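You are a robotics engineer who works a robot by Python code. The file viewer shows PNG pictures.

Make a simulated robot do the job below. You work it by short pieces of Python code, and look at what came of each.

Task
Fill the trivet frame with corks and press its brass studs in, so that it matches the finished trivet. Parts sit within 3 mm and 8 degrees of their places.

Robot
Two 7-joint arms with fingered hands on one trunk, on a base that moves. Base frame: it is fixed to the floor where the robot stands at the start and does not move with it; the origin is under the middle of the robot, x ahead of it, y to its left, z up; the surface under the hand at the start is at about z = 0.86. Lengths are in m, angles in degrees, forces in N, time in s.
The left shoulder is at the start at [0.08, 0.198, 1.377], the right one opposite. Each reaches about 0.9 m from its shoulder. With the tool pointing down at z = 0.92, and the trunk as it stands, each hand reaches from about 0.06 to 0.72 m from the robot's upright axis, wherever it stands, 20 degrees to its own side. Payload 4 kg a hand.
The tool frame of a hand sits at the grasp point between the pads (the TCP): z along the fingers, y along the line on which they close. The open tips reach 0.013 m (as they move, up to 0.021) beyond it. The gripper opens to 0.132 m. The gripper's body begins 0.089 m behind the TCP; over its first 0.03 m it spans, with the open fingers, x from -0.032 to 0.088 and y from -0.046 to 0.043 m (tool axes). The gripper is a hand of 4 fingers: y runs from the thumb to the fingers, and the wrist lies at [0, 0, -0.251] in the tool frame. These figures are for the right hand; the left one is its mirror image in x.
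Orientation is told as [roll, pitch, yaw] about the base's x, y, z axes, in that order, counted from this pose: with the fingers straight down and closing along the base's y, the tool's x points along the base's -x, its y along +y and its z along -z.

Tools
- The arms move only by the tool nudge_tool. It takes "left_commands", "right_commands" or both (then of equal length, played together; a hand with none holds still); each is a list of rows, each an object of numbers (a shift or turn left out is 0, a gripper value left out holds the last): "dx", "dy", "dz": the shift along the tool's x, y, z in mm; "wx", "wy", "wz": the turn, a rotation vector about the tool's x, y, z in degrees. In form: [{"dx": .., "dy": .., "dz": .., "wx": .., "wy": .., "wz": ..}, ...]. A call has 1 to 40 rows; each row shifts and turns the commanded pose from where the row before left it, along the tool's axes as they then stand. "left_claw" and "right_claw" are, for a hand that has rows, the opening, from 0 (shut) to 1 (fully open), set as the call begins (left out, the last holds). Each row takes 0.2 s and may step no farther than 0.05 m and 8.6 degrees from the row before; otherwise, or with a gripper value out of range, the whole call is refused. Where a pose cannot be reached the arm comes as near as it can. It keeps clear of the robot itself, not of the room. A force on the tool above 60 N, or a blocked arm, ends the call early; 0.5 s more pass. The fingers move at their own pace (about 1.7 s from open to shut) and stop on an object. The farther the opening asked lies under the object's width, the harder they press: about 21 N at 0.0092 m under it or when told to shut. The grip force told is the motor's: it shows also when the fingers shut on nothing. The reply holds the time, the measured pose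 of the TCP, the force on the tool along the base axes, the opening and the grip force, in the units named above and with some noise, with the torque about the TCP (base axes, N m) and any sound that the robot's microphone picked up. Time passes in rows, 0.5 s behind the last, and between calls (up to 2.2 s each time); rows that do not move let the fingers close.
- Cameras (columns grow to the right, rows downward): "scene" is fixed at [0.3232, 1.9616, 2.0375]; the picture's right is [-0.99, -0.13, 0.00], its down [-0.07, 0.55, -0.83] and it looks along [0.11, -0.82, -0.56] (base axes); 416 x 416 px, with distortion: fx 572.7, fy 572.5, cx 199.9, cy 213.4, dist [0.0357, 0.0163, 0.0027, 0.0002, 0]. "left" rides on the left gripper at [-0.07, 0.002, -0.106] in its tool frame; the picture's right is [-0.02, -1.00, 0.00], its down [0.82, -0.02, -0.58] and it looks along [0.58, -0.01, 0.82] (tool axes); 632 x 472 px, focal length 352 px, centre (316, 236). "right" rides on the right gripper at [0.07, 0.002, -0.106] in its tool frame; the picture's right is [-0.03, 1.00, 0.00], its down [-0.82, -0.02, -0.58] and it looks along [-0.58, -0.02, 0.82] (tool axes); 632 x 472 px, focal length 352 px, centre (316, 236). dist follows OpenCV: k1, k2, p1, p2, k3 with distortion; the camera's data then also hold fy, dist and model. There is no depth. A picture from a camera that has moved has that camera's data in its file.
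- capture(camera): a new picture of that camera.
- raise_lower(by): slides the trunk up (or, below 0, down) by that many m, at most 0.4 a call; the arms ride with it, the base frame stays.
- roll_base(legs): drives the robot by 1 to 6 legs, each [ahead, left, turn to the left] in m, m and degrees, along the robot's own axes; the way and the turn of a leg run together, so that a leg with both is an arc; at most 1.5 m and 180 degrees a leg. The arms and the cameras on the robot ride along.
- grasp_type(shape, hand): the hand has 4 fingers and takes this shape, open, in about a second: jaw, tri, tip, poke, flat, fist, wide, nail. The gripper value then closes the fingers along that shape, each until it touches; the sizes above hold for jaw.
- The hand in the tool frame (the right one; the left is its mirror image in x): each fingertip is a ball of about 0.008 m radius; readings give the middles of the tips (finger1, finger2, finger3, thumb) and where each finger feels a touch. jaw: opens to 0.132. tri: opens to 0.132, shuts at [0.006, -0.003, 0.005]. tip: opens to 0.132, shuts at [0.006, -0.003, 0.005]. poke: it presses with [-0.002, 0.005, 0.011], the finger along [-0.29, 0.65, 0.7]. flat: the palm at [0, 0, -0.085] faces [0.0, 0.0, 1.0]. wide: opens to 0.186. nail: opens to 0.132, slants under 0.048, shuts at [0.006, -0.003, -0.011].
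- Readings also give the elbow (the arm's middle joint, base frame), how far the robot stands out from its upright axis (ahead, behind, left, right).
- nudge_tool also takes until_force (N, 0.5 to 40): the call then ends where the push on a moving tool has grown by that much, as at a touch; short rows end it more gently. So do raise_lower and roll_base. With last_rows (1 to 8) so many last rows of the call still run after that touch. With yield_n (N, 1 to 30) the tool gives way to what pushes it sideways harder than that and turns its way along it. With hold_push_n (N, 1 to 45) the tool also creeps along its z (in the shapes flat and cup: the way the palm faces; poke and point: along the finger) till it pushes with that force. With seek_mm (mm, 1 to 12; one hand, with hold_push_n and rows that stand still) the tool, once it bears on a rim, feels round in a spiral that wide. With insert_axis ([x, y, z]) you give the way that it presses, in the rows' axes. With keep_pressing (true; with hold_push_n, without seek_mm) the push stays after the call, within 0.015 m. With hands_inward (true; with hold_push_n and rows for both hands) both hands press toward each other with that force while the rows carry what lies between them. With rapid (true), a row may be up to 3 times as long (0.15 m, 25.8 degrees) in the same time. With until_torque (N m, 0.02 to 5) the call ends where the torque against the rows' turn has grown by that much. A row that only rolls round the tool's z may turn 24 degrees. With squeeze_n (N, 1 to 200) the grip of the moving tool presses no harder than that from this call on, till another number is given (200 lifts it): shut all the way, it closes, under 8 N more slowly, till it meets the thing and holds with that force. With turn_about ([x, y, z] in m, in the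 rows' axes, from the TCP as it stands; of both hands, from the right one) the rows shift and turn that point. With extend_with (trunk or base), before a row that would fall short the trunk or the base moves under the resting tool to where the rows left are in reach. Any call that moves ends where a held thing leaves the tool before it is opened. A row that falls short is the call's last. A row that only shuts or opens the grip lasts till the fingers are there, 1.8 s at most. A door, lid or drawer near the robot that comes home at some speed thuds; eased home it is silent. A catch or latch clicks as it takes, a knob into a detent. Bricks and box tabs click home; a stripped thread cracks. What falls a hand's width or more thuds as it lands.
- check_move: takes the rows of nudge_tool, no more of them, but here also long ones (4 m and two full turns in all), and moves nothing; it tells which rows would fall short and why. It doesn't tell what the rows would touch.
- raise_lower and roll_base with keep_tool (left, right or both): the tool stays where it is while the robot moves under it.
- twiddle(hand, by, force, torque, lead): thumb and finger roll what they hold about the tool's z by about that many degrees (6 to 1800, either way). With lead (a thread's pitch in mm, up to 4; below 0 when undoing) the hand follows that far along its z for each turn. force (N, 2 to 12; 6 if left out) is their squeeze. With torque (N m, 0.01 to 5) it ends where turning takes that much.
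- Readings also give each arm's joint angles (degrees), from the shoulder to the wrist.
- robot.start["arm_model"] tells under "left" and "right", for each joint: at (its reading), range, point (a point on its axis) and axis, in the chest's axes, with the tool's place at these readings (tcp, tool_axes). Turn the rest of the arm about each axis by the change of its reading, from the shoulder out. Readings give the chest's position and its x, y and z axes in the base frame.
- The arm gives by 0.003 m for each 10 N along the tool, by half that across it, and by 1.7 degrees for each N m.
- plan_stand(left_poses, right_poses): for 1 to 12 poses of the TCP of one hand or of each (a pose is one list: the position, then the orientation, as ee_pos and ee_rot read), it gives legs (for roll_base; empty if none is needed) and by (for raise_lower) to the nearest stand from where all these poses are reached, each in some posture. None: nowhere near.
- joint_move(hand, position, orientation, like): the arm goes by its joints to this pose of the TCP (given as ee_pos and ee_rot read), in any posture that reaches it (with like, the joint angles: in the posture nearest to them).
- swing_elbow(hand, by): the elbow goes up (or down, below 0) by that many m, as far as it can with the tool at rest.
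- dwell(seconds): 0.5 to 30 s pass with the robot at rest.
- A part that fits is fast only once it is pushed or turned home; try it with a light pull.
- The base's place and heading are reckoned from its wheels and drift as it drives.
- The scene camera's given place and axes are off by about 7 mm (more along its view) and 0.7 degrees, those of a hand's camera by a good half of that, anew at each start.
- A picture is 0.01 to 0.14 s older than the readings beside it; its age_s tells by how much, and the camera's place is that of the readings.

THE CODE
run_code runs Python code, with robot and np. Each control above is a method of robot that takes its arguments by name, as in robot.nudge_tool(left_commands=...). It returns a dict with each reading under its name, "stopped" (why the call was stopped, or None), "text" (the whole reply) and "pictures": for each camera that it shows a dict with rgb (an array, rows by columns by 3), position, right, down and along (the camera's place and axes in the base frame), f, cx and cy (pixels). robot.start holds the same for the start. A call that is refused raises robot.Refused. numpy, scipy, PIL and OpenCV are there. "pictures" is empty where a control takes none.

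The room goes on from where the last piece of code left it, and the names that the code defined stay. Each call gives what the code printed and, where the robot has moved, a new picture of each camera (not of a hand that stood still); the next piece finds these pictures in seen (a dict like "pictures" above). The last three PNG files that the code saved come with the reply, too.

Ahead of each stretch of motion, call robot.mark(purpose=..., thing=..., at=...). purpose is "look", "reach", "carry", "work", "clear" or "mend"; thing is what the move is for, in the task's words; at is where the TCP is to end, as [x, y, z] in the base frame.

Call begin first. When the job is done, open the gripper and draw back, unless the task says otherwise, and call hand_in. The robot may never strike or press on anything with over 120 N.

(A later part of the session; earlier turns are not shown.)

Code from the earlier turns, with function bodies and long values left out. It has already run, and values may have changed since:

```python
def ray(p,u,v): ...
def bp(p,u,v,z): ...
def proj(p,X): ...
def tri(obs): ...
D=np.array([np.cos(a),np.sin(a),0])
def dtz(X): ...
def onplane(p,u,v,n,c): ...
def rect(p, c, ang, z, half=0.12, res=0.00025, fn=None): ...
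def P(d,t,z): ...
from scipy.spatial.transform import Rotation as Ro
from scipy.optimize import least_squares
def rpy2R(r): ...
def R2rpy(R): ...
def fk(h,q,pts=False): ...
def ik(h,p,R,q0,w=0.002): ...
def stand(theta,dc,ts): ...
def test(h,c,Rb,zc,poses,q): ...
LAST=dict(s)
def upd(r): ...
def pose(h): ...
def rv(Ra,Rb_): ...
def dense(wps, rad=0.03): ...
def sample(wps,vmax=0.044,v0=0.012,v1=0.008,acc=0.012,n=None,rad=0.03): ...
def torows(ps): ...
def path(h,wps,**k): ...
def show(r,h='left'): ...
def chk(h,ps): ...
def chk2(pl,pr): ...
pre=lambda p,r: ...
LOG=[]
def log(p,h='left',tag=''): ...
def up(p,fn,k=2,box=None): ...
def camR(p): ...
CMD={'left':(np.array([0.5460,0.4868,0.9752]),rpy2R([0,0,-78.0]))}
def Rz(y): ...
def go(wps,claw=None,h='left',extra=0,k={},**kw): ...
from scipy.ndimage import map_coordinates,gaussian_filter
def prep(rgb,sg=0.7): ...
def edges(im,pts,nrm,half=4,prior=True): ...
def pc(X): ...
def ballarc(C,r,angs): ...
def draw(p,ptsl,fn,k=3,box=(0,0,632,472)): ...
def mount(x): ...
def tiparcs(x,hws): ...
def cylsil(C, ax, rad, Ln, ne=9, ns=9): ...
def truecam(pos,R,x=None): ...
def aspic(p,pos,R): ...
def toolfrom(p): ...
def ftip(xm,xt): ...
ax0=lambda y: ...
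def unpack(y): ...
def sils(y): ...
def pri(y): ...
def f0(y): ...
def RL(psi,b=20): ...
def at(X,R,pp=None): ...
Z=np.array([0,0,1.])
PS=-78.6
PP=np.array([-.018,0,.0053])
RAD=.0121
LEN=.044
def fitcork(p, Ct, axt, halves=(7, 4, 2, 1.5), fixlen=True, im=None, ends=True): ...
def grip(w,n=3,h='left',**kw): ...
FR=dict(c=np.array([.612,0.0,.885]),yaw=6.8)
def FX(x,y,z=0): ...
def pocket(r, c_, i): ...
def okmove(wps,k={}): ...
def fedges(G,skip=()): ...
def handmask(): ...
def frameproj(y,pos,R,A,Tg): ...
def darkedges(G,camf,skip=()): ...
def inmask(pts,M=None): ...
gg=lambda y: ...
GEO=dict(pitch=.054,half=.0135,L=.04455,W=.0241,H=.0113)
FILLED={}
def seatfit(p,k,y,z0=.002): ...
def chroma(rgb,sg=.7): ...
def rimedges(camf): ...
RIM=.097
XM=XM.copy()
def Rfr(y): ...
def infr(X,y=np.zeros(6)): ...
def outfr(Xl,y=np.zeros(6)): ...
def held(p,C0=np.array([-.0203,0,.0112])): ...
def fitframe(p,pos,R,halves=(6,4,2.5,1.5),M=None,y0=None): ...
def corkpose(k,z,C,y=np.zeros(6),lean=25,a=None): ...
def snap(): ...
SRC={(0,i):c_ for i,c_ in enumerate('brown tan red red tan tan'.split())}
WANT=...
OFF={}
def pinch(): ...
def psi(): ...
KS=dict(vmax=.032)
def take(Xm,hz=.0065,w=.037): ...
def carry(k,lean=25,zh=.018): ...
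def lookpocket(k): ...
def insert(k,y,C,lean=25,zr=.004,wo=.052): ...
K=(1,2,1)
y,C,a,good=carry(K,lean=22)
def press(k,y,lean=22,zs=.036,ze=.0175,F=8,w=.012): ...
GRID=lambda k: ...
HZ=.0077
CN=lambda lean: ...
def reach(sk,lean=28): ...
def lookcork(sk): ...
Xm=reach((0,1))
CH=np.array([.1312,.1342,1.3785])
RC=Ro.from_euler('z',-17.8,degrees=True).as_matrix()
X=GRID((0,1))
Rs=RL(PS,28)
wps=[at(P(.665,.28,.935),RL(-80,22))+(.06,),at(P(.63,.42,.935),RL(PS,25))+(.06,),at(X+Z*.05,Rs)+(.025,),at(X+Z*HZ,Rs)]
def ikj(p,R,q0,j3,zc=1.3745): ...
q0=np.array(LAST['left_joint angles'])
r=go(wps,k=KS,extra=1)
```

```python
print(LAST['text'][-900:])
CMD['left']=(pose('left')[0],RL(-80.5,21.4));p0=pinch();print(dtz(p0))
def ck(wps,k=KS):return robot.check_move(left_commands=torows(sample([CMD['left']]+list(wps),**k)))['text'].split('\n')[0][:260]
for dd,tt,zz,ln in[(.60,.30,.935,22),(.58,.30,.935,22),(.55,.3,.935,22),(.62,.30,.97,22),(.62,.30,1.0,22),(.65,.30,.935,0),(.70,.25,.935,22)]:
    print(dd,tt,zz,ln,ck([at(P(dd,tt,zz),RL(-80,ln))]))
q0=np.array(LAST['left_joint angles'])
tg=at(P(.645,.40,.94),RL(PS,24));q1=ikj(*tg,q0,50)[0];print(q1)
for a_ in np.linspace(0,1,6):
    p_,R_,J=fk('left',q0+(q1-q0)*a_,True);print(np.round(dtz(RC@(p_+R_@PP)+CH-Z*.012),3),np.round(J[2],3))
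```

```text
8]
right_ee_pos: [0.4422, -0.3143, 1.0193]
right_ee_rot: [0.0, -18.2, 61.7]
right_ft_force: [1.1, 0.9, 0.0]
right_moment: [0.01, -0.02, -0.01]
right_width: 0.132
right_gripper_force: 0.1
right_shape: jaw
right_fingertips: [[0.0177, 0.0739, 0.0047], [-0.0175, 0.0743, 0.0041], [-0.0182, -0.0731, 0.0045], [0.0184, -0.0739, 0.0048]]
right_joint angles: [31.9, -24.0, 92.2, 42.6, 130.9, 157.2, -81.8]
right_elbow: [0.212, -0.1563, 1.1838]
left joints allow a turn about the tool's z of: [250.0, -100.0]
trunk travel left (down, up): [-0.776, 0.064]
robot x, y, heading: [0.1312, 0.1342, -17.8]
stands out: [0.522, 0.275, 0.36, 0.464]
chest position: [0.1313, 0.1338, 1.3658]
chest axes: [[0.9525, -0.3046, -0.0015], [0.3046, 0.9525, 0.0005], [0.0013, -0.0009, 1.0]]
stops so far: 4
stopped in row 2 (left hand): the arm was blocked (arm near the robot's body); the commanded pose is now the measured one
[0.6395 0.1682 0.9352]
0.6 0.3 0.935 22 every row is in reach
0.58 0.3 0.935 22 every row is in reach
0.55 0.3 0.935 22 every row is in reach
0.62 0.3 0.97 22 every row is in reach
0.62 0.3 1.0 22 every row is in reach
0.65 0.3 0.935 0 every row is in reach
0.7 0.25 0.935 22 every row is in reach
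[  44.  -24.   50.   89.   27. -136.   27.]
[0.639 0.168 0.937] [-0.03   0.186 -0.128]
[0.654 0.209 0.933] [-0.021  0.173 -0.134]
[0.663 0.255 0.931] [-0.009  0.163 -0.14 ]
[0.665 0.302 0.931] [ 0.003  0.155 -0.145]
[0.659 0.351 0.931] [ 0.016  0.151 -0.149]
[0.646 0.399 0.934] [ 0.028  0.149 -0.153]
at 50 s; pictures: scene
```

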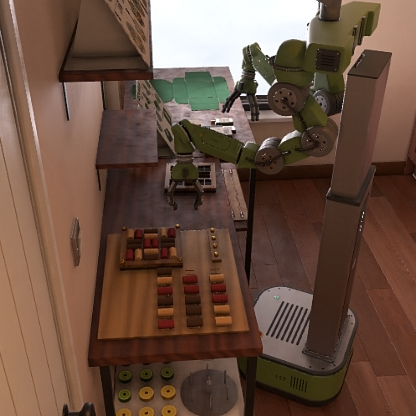

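```python
tg=at(P(.635,.41,.947),RL(PS,24));q1=ikj(*tg,q0,50)[0]
robot.mark(purpose='mend',thing='tan cork',at=tg[0].tolist())
r=upd(robot.joint_move(hand='left',position=tg[0].tolist(),orientation=R2rpy(tg[1]).tolist(),like=q1.tolist()));show(r);print(r['left_joint angles'],r['chest position'],r['right_joint angles'])
assert not r['stopped']
CMD['left']=tg
wps=[at(X+Z*.05,Rs)+(.025,),at(X+Z*HZ,Rs)]
assert okmove(wps,KS)
robot.mark(purpose='reach',thing='tan cork',at=wps[-1][0].tolist())
r=go(wps,k=KS,extra=1);print(r['left_joint angles'],r['chest position']);assert not r['stopped']
Xm=lookcork((0,1))
```

```text
t 52.4 stop None left [0.529, 0.5518, 0.958] [-0.2, 24.2, -78.6] F [0.3, 0.7, 0.3] w 0.0572 g 0.1
[46.1, -38.5, 73.9, 74.5, 21.6, -126.9, 21.5] [0.1313, 0.1345, 1.3672] [31.9, -24.0, 92.1, 42.6, 130.9, 157.2, -81.8]
t 54.3 stop None left [0.4412, 0.6271, 0.8999] [0.1, 28.0, -78.6] F [0.4, 0.3, -0.4] w 0.0572 g 0.1
  rows 8 err mm [-2.5  1.9 -0.7]
[64.8, -40.8, 62.0, 79.6, 8.9, -101.4, -5.2] [0.1301, 0.1339, 1.3716]
  cork off grid [2.  0.7 0.4] pinch above 7.3 0.14
  colour [195. 143.  94.]
at 54 s; pictures: scene, left, b.png
```

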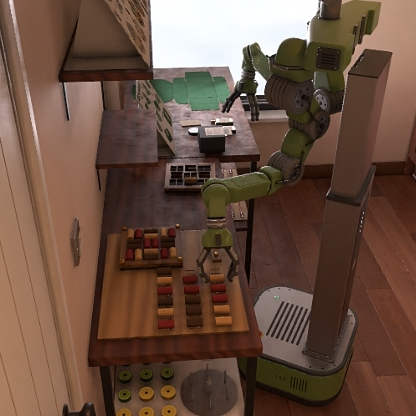

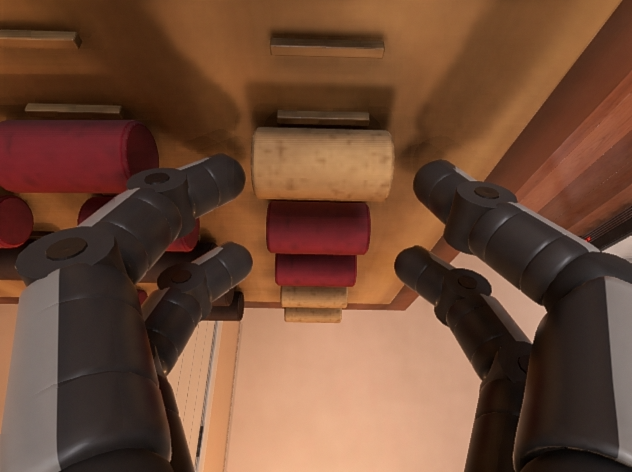

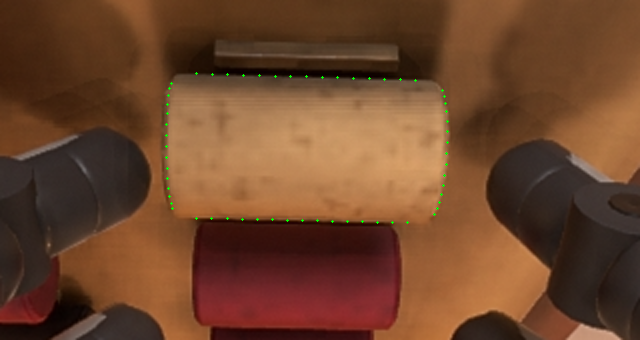

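```python
robot.mark(purpose='mend',thing='tan cork',at=LAST['left_ee_pos'])
e0=LAST['left_elbow']
r=upd(robot.swing_elbow(hand='left',by=-.05));show(r);print(e0,r['left_elbow'],r['left_joint angles'],r['chest position'],r['right_joint angles']);print(r['text'][-300:])
Xm=lookcork((0,1))
```

```text
t 55.3 stop None left [0.4411, 0.6268, 0.8997] [0.1, 28.0, -78.6] F [0.1, -0.3, -0.2] w 0.0572 g 0.2
[0.2551, 0.2882, 1.0995] [0.2551, 0.2882, 1.0995] [64.8, -40.9, 62.0, 79.7, 8.9, -101.3, -5.2] [0.1301, 0.1339, 1.3716] [31.9, -23.8, 90.9, 43.3, 131.4, 156.5, -81.2]
 [0.209, -0.1545, 1.1831]
trunk travel left (down, up): [-0.784, 0.056]
robot x, y, heading: [0.1312, 0.1342, -17.8]
stands out: [0.522, 0.275, 0.611, 0.464]
chest position: [0.1301, 0.1339, 1.3716]
chest axes: [[0.9525, -0.3046, -0.001], [0.3046, 0.9525, 0.0], [0.001, -0.0003, 1.0]]
stops so far: 4
  cork off grid [2.  1.2 0.5] pinch above 7.2 0.22
  colour [189. 138.  91.]
at 55 s; pictures: scene, b.png
```

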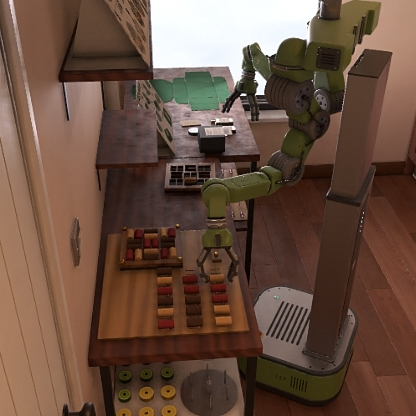

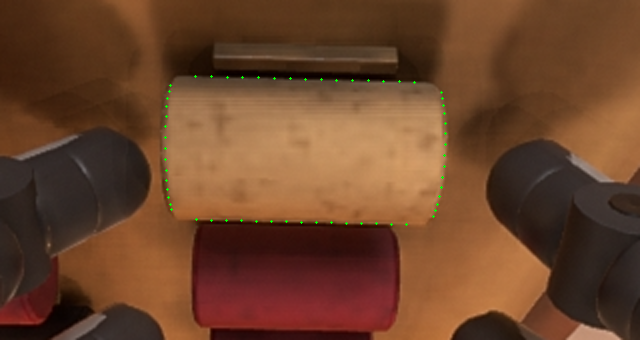

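```python
q0=np.array([10,-35,85,55,35,-140,65.])
for back,zc,dd in[(0,1.375,(.64,.655,.655)),(0,1.375,(.66,.685,.69)),(0,1.34,(.66,.685,.69)),(.03,1.345,(.65,.67,.67)),(.04,1.34,(.65,.67,.67))]:
    print(back,zc,dd)
    for d_,t_ in zip(dd,(.14,.26,.36)):
        tg=at(P(d_+back,t_,.935),RL(-80,20));print('   ',ikj(*tg,q0,90,zc)[:2],ikj(*tg,q0,70,zc)[:2])
    px,py,_=pocket(1,0,-1)
    for z_ in(.004,.045):
      tg=corkpose((1,0,-1),z_,CN(20),lean=20);print('   reach',np.round(np.linalg.norm(tg[0]+D*back-tg[1][:,2]*.251-(np.r_[CH[:2],zc]+RC@[.0772,.196,0])),3),end='')
    print()
```

```text
0 1.375 (0.64, 0.655, 0.655)
    (array([   3.,  -39.,   90.,   48.,   33., -137.,   73.]), np.float64(0.0)) (array([   3.,  -30.,   70.,   67.,   45., -154.,   83.]), np.float64(0.0))
    (array([  23.,  -45.,   90.,   55.,   25., -127.,   46.]), np.float64(0.0)) (array([  23.,  -35.,   70.,   73.,   33., -140.,   52.]), np.float64(0.0))
    (array([  40.,  -45.,   90.,   55.,   20., -118.,   25.]), np.float64(0.0)) (array([  40.,  -34.,   70.,   72.,   26., -129.,   29.]), np.float64(0.0))
   reach 0.616   reach 0.602
0 1.375 (0.66, 0.685, 0.69)
    (array([   4.,  -34.,   90.,   42.,   31., -135.,   70.]), np.float64(0.0)) (array([   4.,  -26.,   70.,   62.,   42., -150.,   79.]), np.float64(0.0))
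    (array([  23.,  -37.,   90.,   46.,   23., -125.,   45.]), np.float64(0.0)) (array([  23.,  -28.,   70.,   65.,   31., -138.,   51.]), np.float64(0.0))
    (array([  39.,  -35.,   90.,   44.,   19., -116.,   25.]), np.float64(0.0)) (array([  39.,  -27.,   70.,   63.,   26., -128.,   29.]), np.float64(0.0))
   reach 0.616   reach 0.602
0 1.34 (0.66, 0.685, 0.69)
    (array([   4.,  -33.,   90.,   48.,   39., -147.,   76.]), np.float64(0.0)) (array([   4.,  -24.,   70.,   67.,   62., -173.,   97.]), np.float64(0.0))
    (array([  23.,  -36.,   90.,   51.,   29., -135.,   49.]), np.float64(0.0)) (array([  23.,  -26.,   70.,   70.,   40., -150.,   58.]), np.float64(0.0))
    (array([  39.,  -34.,   90.,   49.,   24., -125.,   28.]), np.float64(0.0)) (array([  39.,  -25.,   70.,   68.,   32., -138.,   34.]), np.float64(0.0))
   reach 0.604   reach 0.591
0.03 1.345 (0.65, 0.67, 0.67)
    (array([   5.,  -28.,   90.,   41.,   35., -141.,   72.]), np.float64(0.0)) (array([   5.,  -20.,   70.,   61.,   51., -161.,   85.]), np.float64(0.0))
    (array([  23.,  -32.,   90.,   46.,   28., -132.,   47.]), np.float64(0.0)) (array([  23.,  -23.,   70.,   65.,   37., -146.,   55.]), np.float64(0.0))
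    (array([  39.,  -32.,   90.,   45.,   23., -123.,   28.]), np.float64(0.0)) (array([  39.,  -23.,   70.,   65.,   30., -136.,   33.]), np.float64(0.0))
   reach 0.619   reach 0.607
0.04 1.34 (0.65, 0.67, 0.67)
    (array([   6.,  -26.,   90.,   39.,   35., -141.,   71.]), np.float64(0.0)) (array([   6.,  -18.,   70.,   59.,   50., -161.,   85.]), np.float64(0.0))
    (array([  24.,  -29.,   90.,   43.,   28., -132.,   47.]), np.float64(0.0)) (array([  24.,  -21.,   70.,   63.,   37., -147.,   55.]), np.float64(0.0))
    (array([  38.,  -29.,   90.,   43.,   23., -124.,   28.]), np.float64(0.0)) (array([  38.,  -21.,   70.,   62.,   31., -136.,   34.]), np.float64(0.0))
   reach 0.622   reach 0.61
at 55 s; pictures: none, as the robot has not moved
```

```python
robot.mark(purpose='reach',thing='tan cork',at=CMD['left'][0].tolist())
take(Xm,HZ,.038)
pos,R=CMD['left']
robot.mark(purpose='carry',thing='tan cork',at=corkpose((1,0,1),0,CN(20),lean=20)[0].tolist())
r=go([(pos+Z*.048,R)]);assert not r['stopped']
robot.mark(purpose='mend',thing='tan cork',at=CMD['left'][0].tolist())
r=upd(robot.roll_base(legs=[[-.0346,-.0201,0]],keep_tool='left'));show(r);print(r['left_joint angles'],r['robot x, y, heading'],r['chest position'],r.get('left_touch'),pose('left')[0]-CMD['left'][0])
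```

```text
t 56.4 stop None left [0.4432, 0.6262, 0.9011] [0.1, 28.0, -78.6] F [-1.3, 0.1, -0.5] w 0.0371 g 7.8
  tips [0.028, 0.0141, -0.0139, -0.0274] touch [True, False, False, True]
t 57.5 stop None left [0.4452, 0.6272, 0.9497] [0.1, 28.0, -78.6] F [-0.4, 0.3, -1.2] w 0.0407 g 4.5
  rows 3 err mm [-0.5  0.8  0.6]
t 59.6 stop None left [0.4446, 0.6271, 0.9484] [0.1, 28.0, -78.6] F [0.5, 0.0, -0.1] w 0.0393 g 2.6
[60.4, -35.3, 68.6, 73.5, 12.6, -111.4, 1.2] [0.0883, 0.123, -17.7] [0.0904, 0.1252, 1.3748] [[-0.0188, 0.0231, 0.0041], None, None, [-0.019, -0.0225, 0.0048]] [-0.0011  0.0007 -0.0007]
at 60 s; pictures: scene, right, left
```

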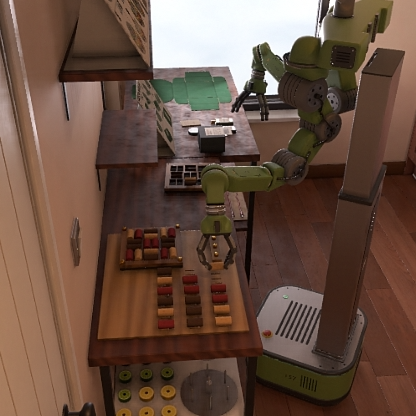

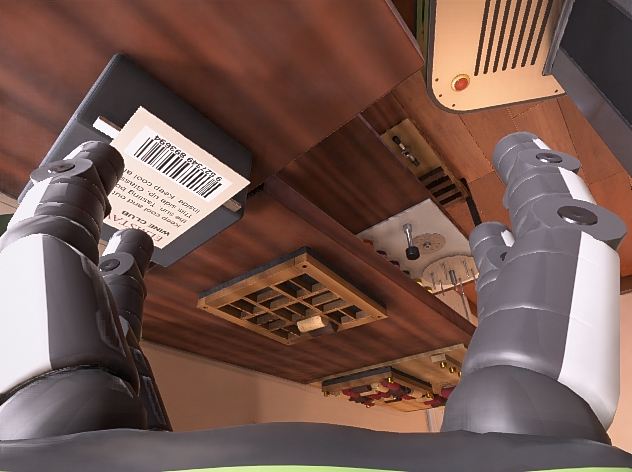

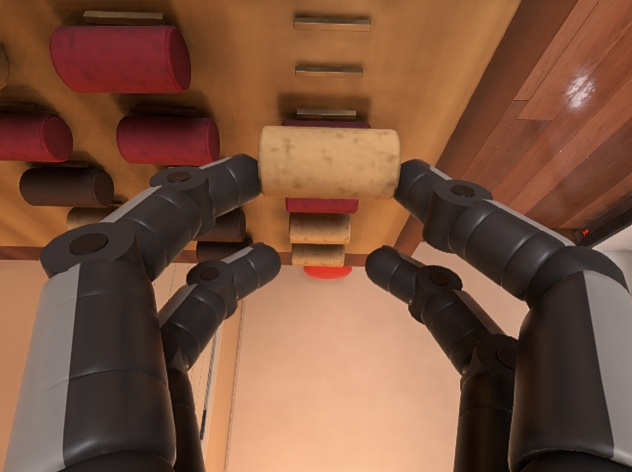

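```python
def arc(ty,d_src,t_src):
    # from the board toward the frame
    w=[]
    if t_src>.49 or d_src<.6:w+=[at(P(min(max(d_src,.645),.70),.42,.94),RL(PS,24))+(.06,)]
    if ty=='A':w+=[at(P(.68,.27,.94),RL(-86,20))+(.07,),at(P(.655,.08,.94),RL(-128,18))+(.07,)]
    else:w+=[at(P(.675,.27,.94),RL(-80,19))+(.07,),at(P(.648,.10,.94),RL(-81,17))+(.06,)]
    return w
KS=dict(vmax=.04)
def carry(k,lean=25,zh=.018,lifted=False):
    p0=pinch();R0_=CMD['left'][1];px,py,ty=pocket(*k);d0,t0,_=dtz(p0)
    hv=corkpose(k,zh,CN(lean),lean=lean);Xh=hv[0]+hv[1]@PP
    wps=([] if lifted else [at(p0+Z*(.935-p0[2]),R0_)+(.025,)])+arc(ty,d0,t0)
    wps+=[at(Xh+Z*(.938-Xh[2])-D*max(0,dtz(Xh)[0]-.65)*.5,hv[1])+(.022,),hv]
    assert okmove(wps,KS)
    robot.mark(purpose='carry',thing=WANT[k]+' cork',at=corkpose(k,.001,CN(lean),lean=lean)[0].tolist())
    r=go(wps,k=KS,extra=2);print('  q',r['left_joint angles'],r['chest position'][2]);assert not r['stopped']
    return lookpocket(k)
def reach(sk,lean=28):
    X=GRID(sk)+OFF.get(sk,0);Rs=RL(PS,lean);p0=pinch();R0_=CMD['left'][1];ps0=psi();d1,t1,_=dtz(X)
    d0=dtz(p0)[0]
    wps=[at(p0+Z*(.932-p0[2])-D*max(0,d0-.65)*.5,R0_)+(.02,)]+arc('A' if ps0<-120 else 'B',d1,t1)[::-1]
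    wps+=[at(X+Z*.052,Rs)+(.025,),at(X+Z*HZ,Rs)]
    assert okmove(wps,KS)
    robot.mark(purpose='reach',thing=SRC[sk]+' cork',at=wps[-1][0].tolist())
    r=go(wps,k=KS,claw=.057/.132,extra=1);print('  q',r['left_joint angles']);assert not r['stopped']
    return lookcork(sk)
K=(1,0,1);y,C,a,good=carry(K,lean=20,lifted=True);print(good)
```

```text
t 65.5 stop None left [0.6178, -0.0254, 0.9226] [0.1, 20.0, -82.6] F [1.5, 0.5, -0.1] w 0.0389 g 2.2
  rows 23 err mm [-0.   2.   0.4]
  q [-27.1, 33.5, 41.7, 9.7, 31.8, -125.3, 95.7] 1.3711
  frame [ 0.71 -1.71 -2.23  0.05 -2.57 -0.15] 0.42 150 | held [-21.71   0.24  12.03] [-0. -0.] 0.2 | off [-0.22  0.81 18.5 ]
False
at 65 s; pictures: scene, left, a.png
```

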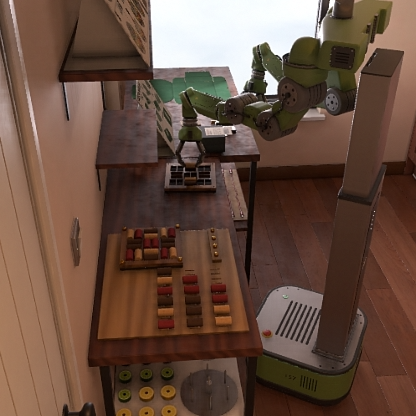

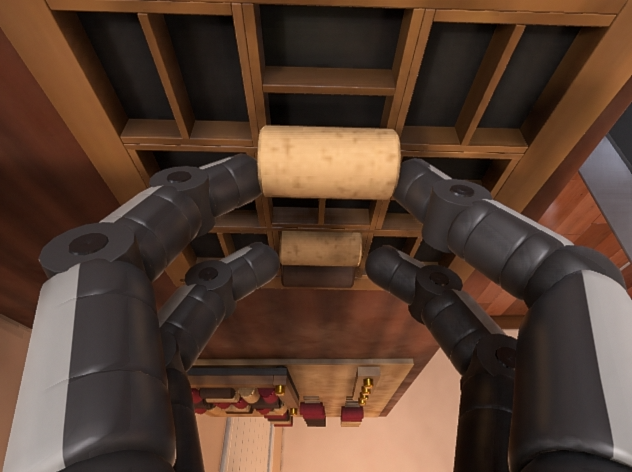

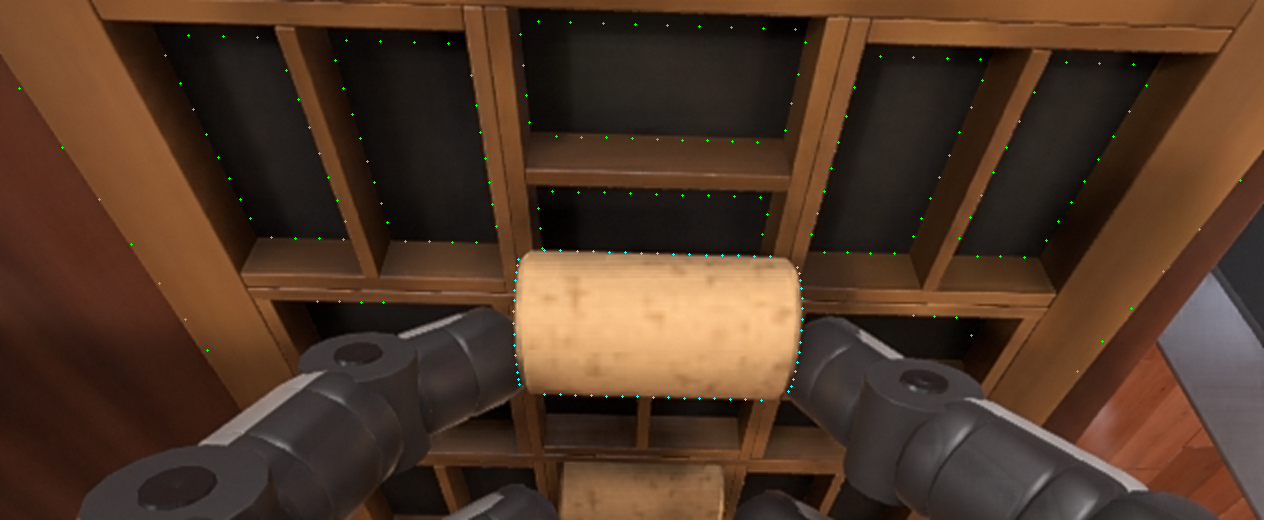

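```python
_ff=fitframe
def coarse(p,pos,R,M=None,rng=7):
    gy=gaussian_filter(np.sqrt(p['rgb'][...,0].astype(float)*255),1.0);o,Rc=truecam(pos,R)
    A,Tg,vis,ok=darkedges(GEO,infr(o),FILLED);Nn=fedges(GEO,FILLED)[2];A[vis,2]=-GEO['H']
    A2_,T2=rimedges(infr(o));N2=-np.sign(A2_)*(np.abs(A2_)==RIM)
    A=np.vstack([A[ok],A2_]);Nn=np.vstack([Nn[ok],N2]);Rf=Rfr(np.zeros(6))
    Xc=(FR['c']+A@Rf.T-o)@Rc;k=(Xc[:,2]>.02)&inmask(pc(Xc),M);Xc=Xc[k];Nc=Nn[k]@Rf.T@Rc
    nn=pc(Xc+.001*Nc)-pc(Xc);nn/=np.linalg.norm(nn,axis=1)[:,None];best=(-1e9,None)
    for dx in np.arange(-rng,rng+.1,.5):
        for dy in np.arange(-rng,rng+.1,.5):
            for dz_ in np.arange(-3,3.1,1):
                q=pc(Xc+np.array([dx,dy,dz_])@Rc/1000);a_=q+1.5*nn;b_=q-1.5*nn
                sc_=np.clip(map_coordinates(gy,a_.T[::-1],order=1,mode='nearest')-map_coordinates(gy,b_.T[::-1],order=1,mode='nearest'),-10,35).sum()
                if sc_>best[0]:best=(sc_,[dx,dy,dz_,0,0,0])
    return best[1]
def fitframe(p,pos,R,M=None):return _ff(p,pos,R,halves=(3,2.5,1.5),M=M,y0=coarse(p,pos,R,M))
y,C,a,good=lookpocket(K);print(good)
```

```text
frame [ 0.82 -2.91  0.12  0.09 -0.16 -0.13] 0.14 151 | held [-21.7    0.25  12.03] [-0.  -0.1] 0.2 | off [-0.21  2.83 17.81]
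True
at 65 s; pictures: a.png
```

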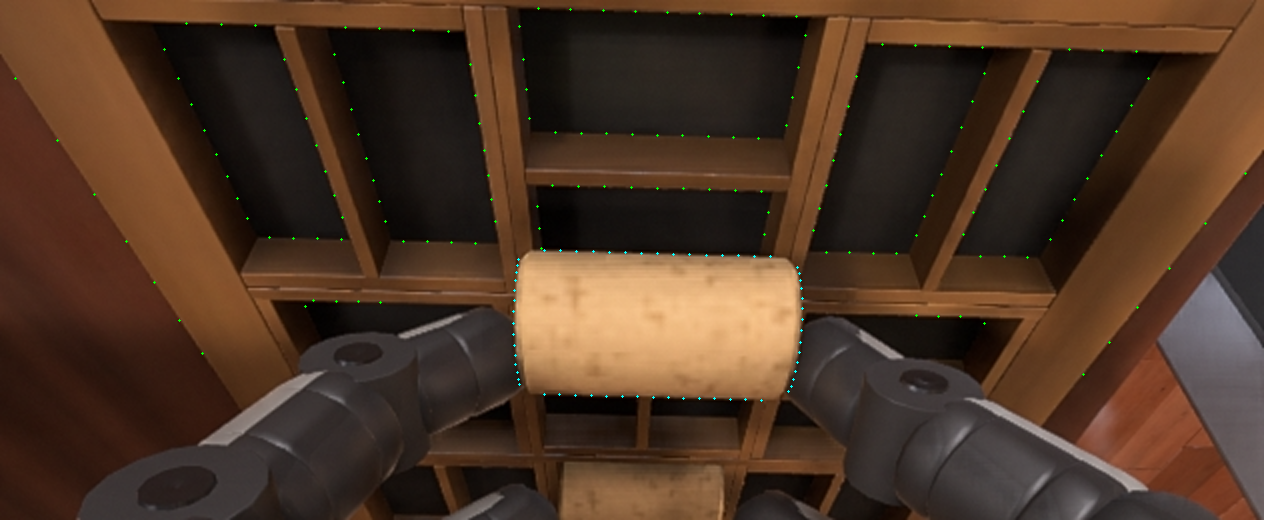

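```python
def tiltof(p,C):
    C2,a,pts,e=fitcork(p,C,[0,1,0],halves=(6,4,2,1.5));return C2,np.degrees(np.arcsin((CMD['left'][1]@a)[2]))
def settle(k,y,C,lean,z=.0145):
    r=go([corkpose(k,z,C,y,lean)],extra=2);assert not r['stopped']
    return lookpocket(k)
def insert(k,y,C,lean=25,zr=.0,wo=.051,F=3.5):
    t2=corkpose(k,zr,C,y,lean);t1=corkpose(k,.0128,C,y,lean)
    r=go([t1+(0.001,),t2],k=dict(vmax=.004),extra=1,until_force=F)
    p=snap();C2,tl=tiltof(p,C);pos,R=CMD['left'];y2=_ff(p,pos,R,halves=(4,2.5,1.5),y0=y)[0];px,py,_=pocket(*k)
    of=(infr(pos+R@C2,y2)-[px,py,0])*1000;hd_=(infr(pos+R@C,y2)-[px,py,0])*1000
    print('  frame',np.round(y2[:3],2),'hand off',np.round(hd_,1),'cork off',np.round(of,1),'tilt',round(tl,1));up(p,'c.png',2,(170,60,490,260))
    assert abs(tl)<3.5 and of[2]<zr*1000+4
    release(k,wo)
def release(k,wo=.051):
    robot.mark(purpose='clear',thing=WANT[k]+' cork',at=CMD['left'][0].tolist())
    grip(wo,1);FILLED[k]=WANT[k]
y,C,a,good=settle(K,y,C,20);assert good
insert(K,y,C,20)
```

```text
t 66.4 stop None left [0.6178, -0.0285, 0.9188] [0.1, 20.0, -82.6] F [0.1, -0.3, -0.2] w 0.0389 g 2.3
  rows 3 err mm [-0.6  1.7 -0.1]
  frame [ 1.46 -2.11  0.03  0.18 -0.17 -0.11] 0.15 135 | held [-21.7    0.39  11.95] [-0.1  0. ] 0.19 | off [-0.67 -0.74 14.66]
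t 67.8 stop None left [0.6181, -0.0282, 0.905] [0.2, 20.0, -82.5] F [-0.1, 1.5, 2.7] w 0.0386 g 2.2
  rows 5 err mm [-0.9  1.2  0.8]
  frame [ 1.54 -1.88 -0.68] hand off [-0.1 -0.2  0.8] cork off [ 0.7 -2.   4.3] tilt 6.5
Traceback (most recent call last):
  File "code56", line 19, in <module>
    insert(K,y,C,20)
    ~~~~~~^^^^^^^^^^
  File "code56", line 13, in insert
    assert abs(tl)<3.5 and of[2]<zr*1000+4
           ^^^^^^^^^^^^^^^^^^^^^^^^^^^^^^^
AssertionError
at 68 s; pictures: scene, left, a.png, c.png
```

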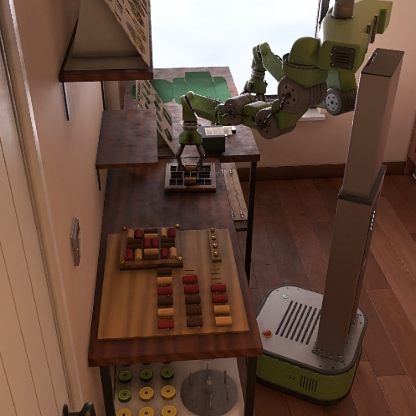

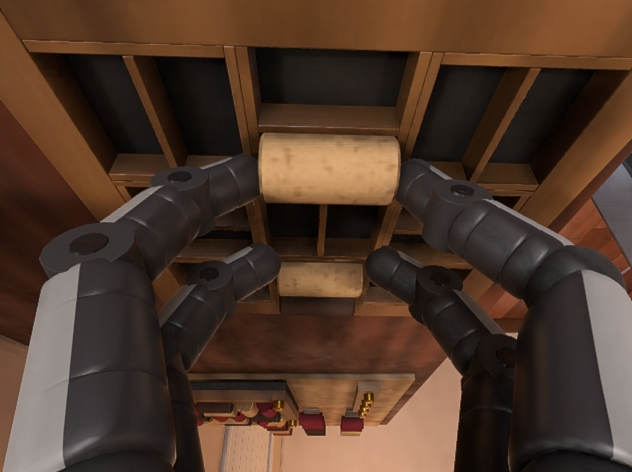

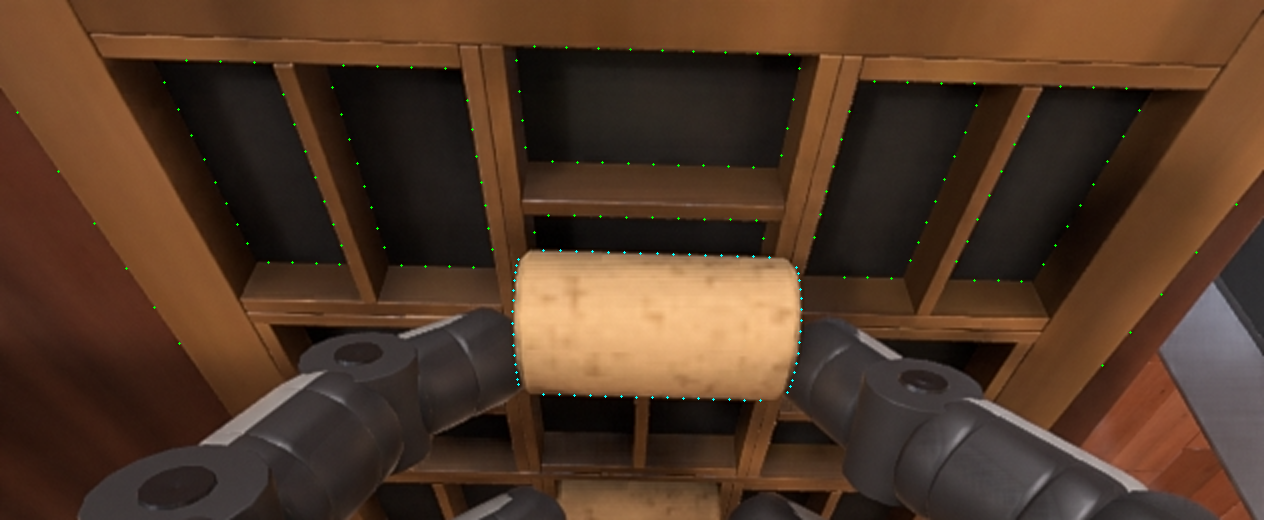

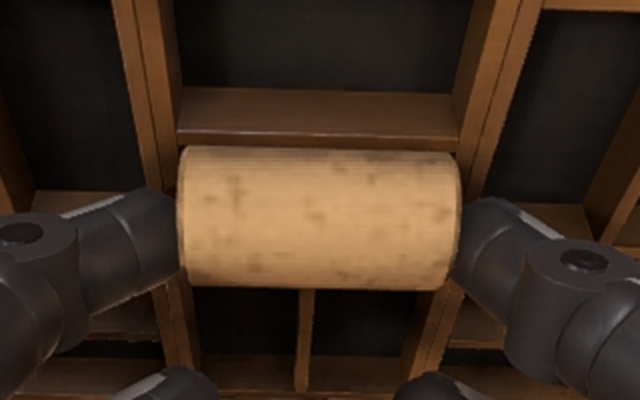

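```python
def zsil(p,k,pos,R,y,z0=.001,rng=.006):
    # height of a cork in pocket k from its far outline: at both ends
    im=prep(p['rgb']);o,Rc=truecam(pos,R);px,py,ty=pocket(*k);ax=np.array([0,1.,0]) if ty=='A' else np.array([1.,0,0])
    def sil(z,tl):
        C=Rc.T@(outfr([px,py,z],y)-o);a=Rc.T@Rfr(y)@(ax+[0,0,tl]);pts,n=cylsil(C,a,RAD,LEN,3,21)
        j=0 if pts[:21,1].mean()>pts[21:42,1].mean() else 21
        return pts[j:j+21],n[j:j+21]
    v=np.array([z0,0.])
    for h in(8,4,2):
        pts,n=sil(*v);ok=(pts[:,0]>2)&(pts[:,0]<630)&(pts[:,1]>2);e,g_=edges(im,pts,n,h)
        v=least_squares(lambda v:np.r_[((sil(v[0]/1000,v[1]/50)[0]-e)*n).sum(1)[ok],v[1]*.1],[v[0]*1000,v[1]*50],loss='soft_l1',f_scale=.3).x/[1000,50]
    return round(v[0]*1000,2),round(np.degrees(v[1]),1),sil(*v)[0]
pos,R=CMD['left'];p=snap();y=fitframe(p,pos,R)[0]
print('held',zsil(p,K,pos,R,y)[:2],'first',zsil(p,(1,2,-1),pos,R,y)[:2],'brown',zsil(p,(1,2,1),pos,R,y)[:2])
release(K)
p=snap();y=fitframe(p,pos,R)[0];o_=[zsil(p,k,pos,R,y) for k in(K,(1,2,-1),(1,2,1))];print([a[:2] for a in o_])
draw(p,[a[2] for a in o_],'a.png',4,(190,80,470,340))
```

```text
held (np.float64(3.06), np.float64(0.1)) first (np.float64(-0.36), np.float64(0.1)) brown (np.float64(-0.73), np.float64(0.9))
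t 69.2 stop None left [0.6184, -0.0291, 0.9043] [0.1, 20.0, -82.6] F [-0.3, -0.6, -0.8] w 0.0504 g 0.0
  tips [[-0.0182, 0.0335, 0.0047], [0.0173, 0.0335, 0.005], [0.0178, -0.0331, 0.0044], [-0.0182, -0.0331, 0.0057]]
[(np.float64(0.03), np.float64(-0.1)), (np.float64(-0.37), np.float64(0.0)), (np.float64(-0.66), np.float64(1.1))]
at 69 s; pictures: scene, left, a.png
```

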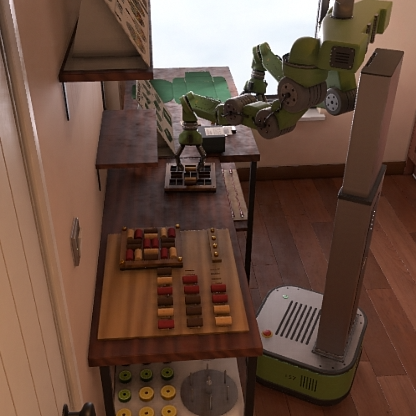

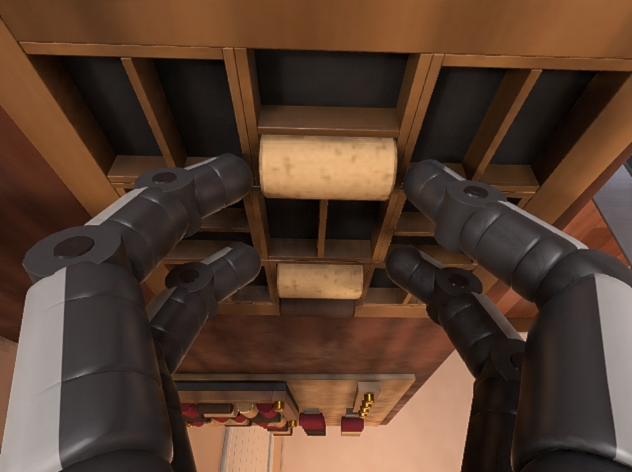

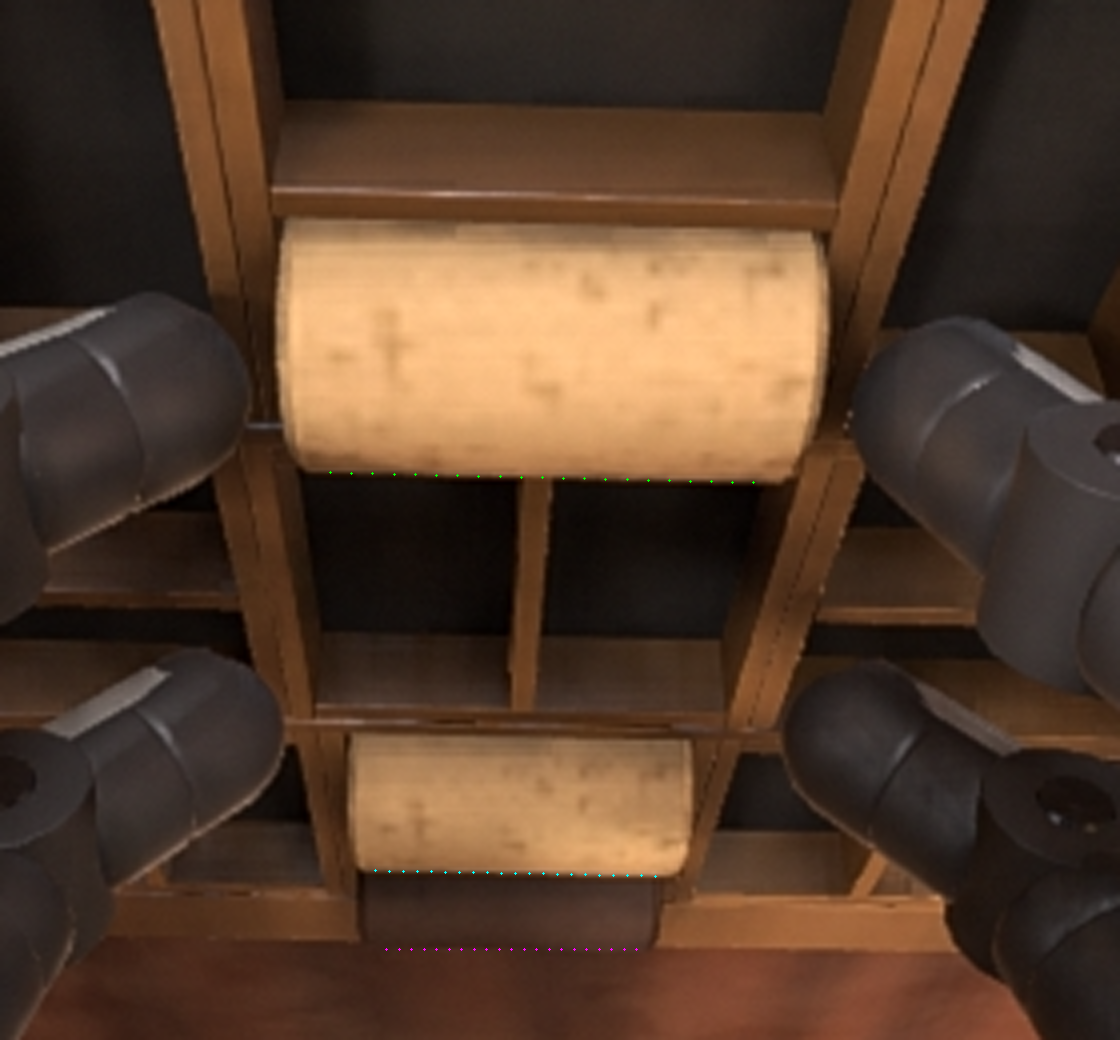

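```python
FR['c']=FR['c']+np.array([.001,-.0018,0]);FR['yaw']+=.1
def insert(k,y,C,lean=25,zr=.0025,wo=.051,F=4):
    t2=corkpose(k,zr,C,y,lean);t1=corkpose(k,.0128,C,y,lean)
    r=go([t1+(0.001,),t2],k=dict(vmax=.004),until_force=F)
    p=snap();pos,R=CMD['left'];y2=_ff(p,pos,R,halves=(4,2.5,1.5),y0=y)[0];px,py,_=pocket(*k)
    hd_=(infr(pos+R@C,y2)-[px,py,0])*1000;z_,tl,pts=zsil(p,k,pos,R,y2,z0=zr+.001)
    print('  frame',np.round(y2[:3],2),'hand off',np.round(hd_,1),'cork z',z_,'tilt',tl)
    assert abs(tl)<3.5 and z_<zr*1000+3.5
    release(k,wo)
    p=snap();y2=_ff(p,pos,R,halves=(4,2.5,1.5),y0=y2)[0];z_,tl,pts=zsil(p,k,pos,R,y2);print('  SEATED z',z_,'tilt',tl);return y2
def cycle(sk,k,lean=25,slean=28,zr=.0025):
    assert SRC[sk]==WANT[k] and k not in FILLED
    Xm=reach(sk,slean);take(Xm,HZ,.038)
    y,C,a,good=carry(k,lean);assert good
    y,C,a,good=settle(k,y,C,lean);assert good
    return insert(k,y,C,lean,zr)
K=(1,0,-1);y=cycle((1,3),K,lean=19,zr=.003)
```

```text
t 75.3 stop None left [0.5043, 0.7291, 0.9016] [-0.1, 27.9, -78.5] F [-0.3, -0.8, 0.1] w 0.0561 g 0.1
  rows 25 err mm [ 0.  -1.2  1. ]
  q [64.9, -7.7, 63.6, 37.6, 4.7, -92.5, -6.2]
  cork off grid [-0.2  0.8  1.3] pinch above 6.4 0.4
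  colour [56. 36. 29.]
t 76.3 stop None left [0.5032, 0.7319, 0.9024] [-0.1, 27.9, -78.4] F [0.9, 0.5, -0.1] w 0.0398 g 7.6
  tips [0.0295, 0.0214, -0.0208, -0.0275] touch [True, False, False, True]
t 82.7 stop None left [0.6204, -0.0541, 0.9206] [0.0, 18.9, -82.6] F [0.2, 0.1, 0.0] w 0.0393 g 2.8
  rows 26 err mm [-2.   1.5 -1.3]
  q [-28.6, 44.5, 31.6, 4.5, 28.7, -118.1, 93.9] 1.37
  frame [ 0.48 -1.46  2.15  0.14 -0.01 -0.09] 0.15 69 | held [-27.13   1.58  -5.26] [-0.2 -0.1] 0.26 | off [ 1.16 -9.36 30.45]
Traceback (most recent call last):
  File "code58", line 18, in <module>
    K=(1,0,-1);y=cycle((1,3),K,lean=19,zr=.003)
                 ~~~~~^^^^^^^^^^^^^^^^^^^^^^^^^
  File "code58", line 15, in cycle
    y,C,a,good=carry(k,lean);assert good
                                    ^^^^
AssertionError
at 83 s; pictures: scene, left, b.png, a.png
```

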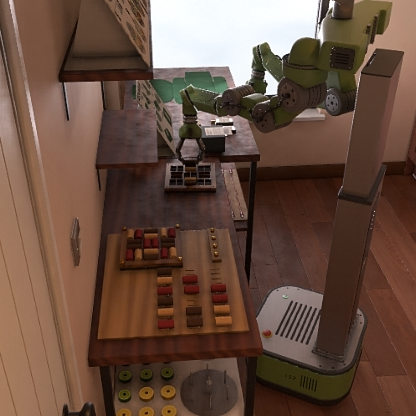

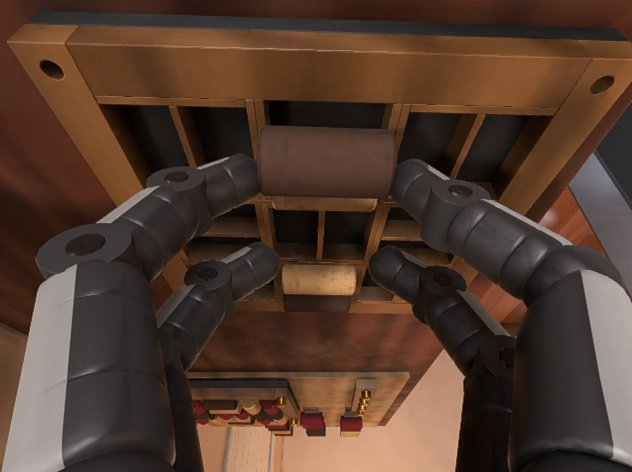

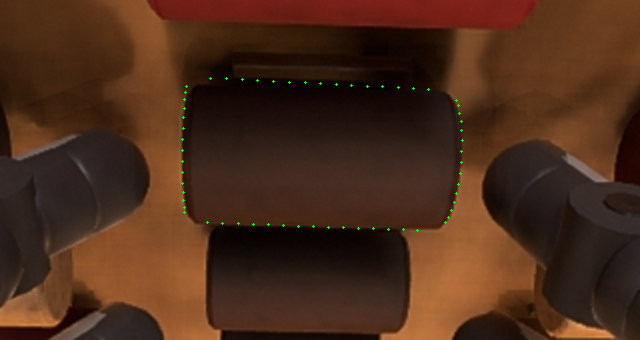

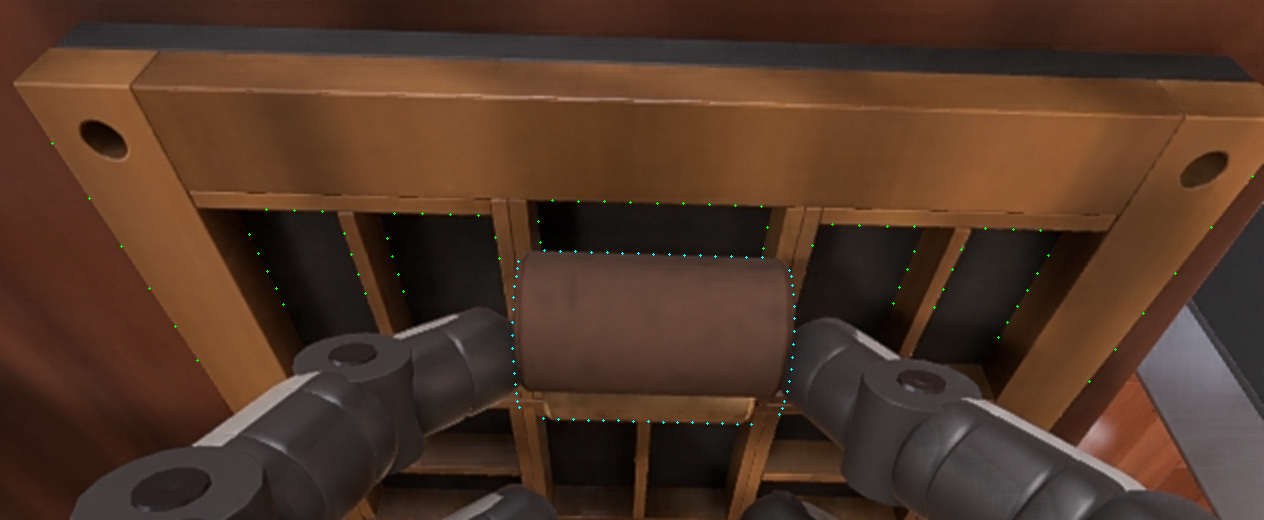

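```python
def gradn(im,pts,n,s_=1.0):
    f=lambda q:np.stack([map_coordinates(im[...,k],q.T[::-1],order=1,mode='nearest') for k in range(3)],-1)
    return np.linalg.norm(f(pts+s_*n)-f(pts-s_*n),axis=1)
def held(p,C0=None):
    C0=CN(0) if C0 is None else C0
    pm,Rm=mount(XM);im=prep(p['rgb']);ic=chroma(p['rgb']);w_=(C0-pm)/np.linalg.norm(C0-pm);vv=np.cross([0,1,0],w_);vv/=np.linalg.norm(vv)
    def mod(y):return C0+(y[0]*vv+y[1]*np.array([0,1,0])+y[2]*w_)/1000,np.array([0,1,0])+np.radians(y[3])*vv
    def sil(y):
        C,a=mod(y);return cylsil(Rm.T@(C-pm),Rm.T@a,RAD,LEN+y[4]/1000,15,15)
    best=(-1,0)
    for a_ in np.arange(-3.5,3.6,.2):
        for b_ in np.arange(-3,3.1,1):
            y=np.array([a_,0,b_,0,.6]);pts,n=sil(y);g_=gradn(im,pts[:30],n[:30]);sc_=np.sqrt(np.median(g_[:15])*np.median(g_[15:]))*np.exp(-.5*(b_/4)**2)
            if sc_>best[0]:best=(sc_,y)
    y=best[1]
    for h,h2 in((1.5,5),(1.5,3),(1.2,2.5),(1.2,2)):
        pts,n=sil(y);e1,g1=edges(im,pts[:30],n[:30],h);e2,g2=edges(ic,pts[30:],n[30:],h2)
        e=np.vstack([e1,e2]);w=np.r_[np.minimum(g1/12,1),np.minimum(g2/12,1)]
        r_=least_squares(lambda y:np.r_[((sil(y)[0]-e)*n).sum(1)*w,y[:2]/3,y[2]/1.5,y[3]/.6,(y[4]-.6)/.5],y,loss='soft_l1',f_scale=.4);y=r_.x
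    C,a=mod(y);held.y=y;return C,a/np.linalg.norm(a),sil(y)[0],np.median(abs(r_.fun))
def lookpocket(k):
    p=snap();pos,R=CMD['left'];px,py,ty=pocket(*k);log(p,tag='over%s'%(k,));LOG[-1]['cmd']=(pos,R)
    y,fp,e,n=fitframe(p,pos,R);C,a,cp_,e2=held(p)
    print('  frame',np.round(y,2),round(e,2),n,'| held',np.round(held.y,2),round(e2,2),'| off',np.round((infr(pos+R@C,y)-[px,py,0])*1000,2))
    draw(p,[fp,cp_],'a.png',2,(0,0,632,260))
    return y,C,a,(e<.3 and n>30 and e2<.6 and abs(C[1])<.002 and abs(held.y[2])<4 and abs(held.y[4]-.5)<1.3 and abs(y[4:]).max()<.8)
for l in LOG:
    if l['tag'].startswith('over'):C,a,_,e=held(l['p']);print(l['tag'],held.y,round(e,2))
y,C,a,good=lookpocket(K);print(good)
draw(LOG[-1]['p'],[held(LOG[-1]['p'])[2]],'b.png',6,(240,110,420,220))
```

```text
overframe1 [ 2.425  -0.1813  1.1276 -0.0306  2.4025] 0.27
over(1, 2, 1) [ 1.5006  0.9631 -0.0932  0.1064  1.084 ] 0.27
over(1, 0, 1) [-0.057   0.2337 -0.0501 -0.0138  1.0809] 0.19
over(1, 0, 1) [-0.0566  0.2441 -0.0654 -0.0139  1.107 ] 0.2
over(1, 0, 1) [-0.024   0.3798 -0.1289 -0.1105  1.0539] 0.17
over(1, 0, -1) [-0.1815  0.8801  2.4648 -0.0324  0.6624] 0.25
  frame [ 0.48 -1.47  2.16  0.14 -0.   -0.09] 0.15 69 | held [-0.18  0.87  2.48 -0.03  0.66] 0.22 | off [ 0.34  3.05 13.89]
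True
at 83 s; pictures: a.png, b.png
```

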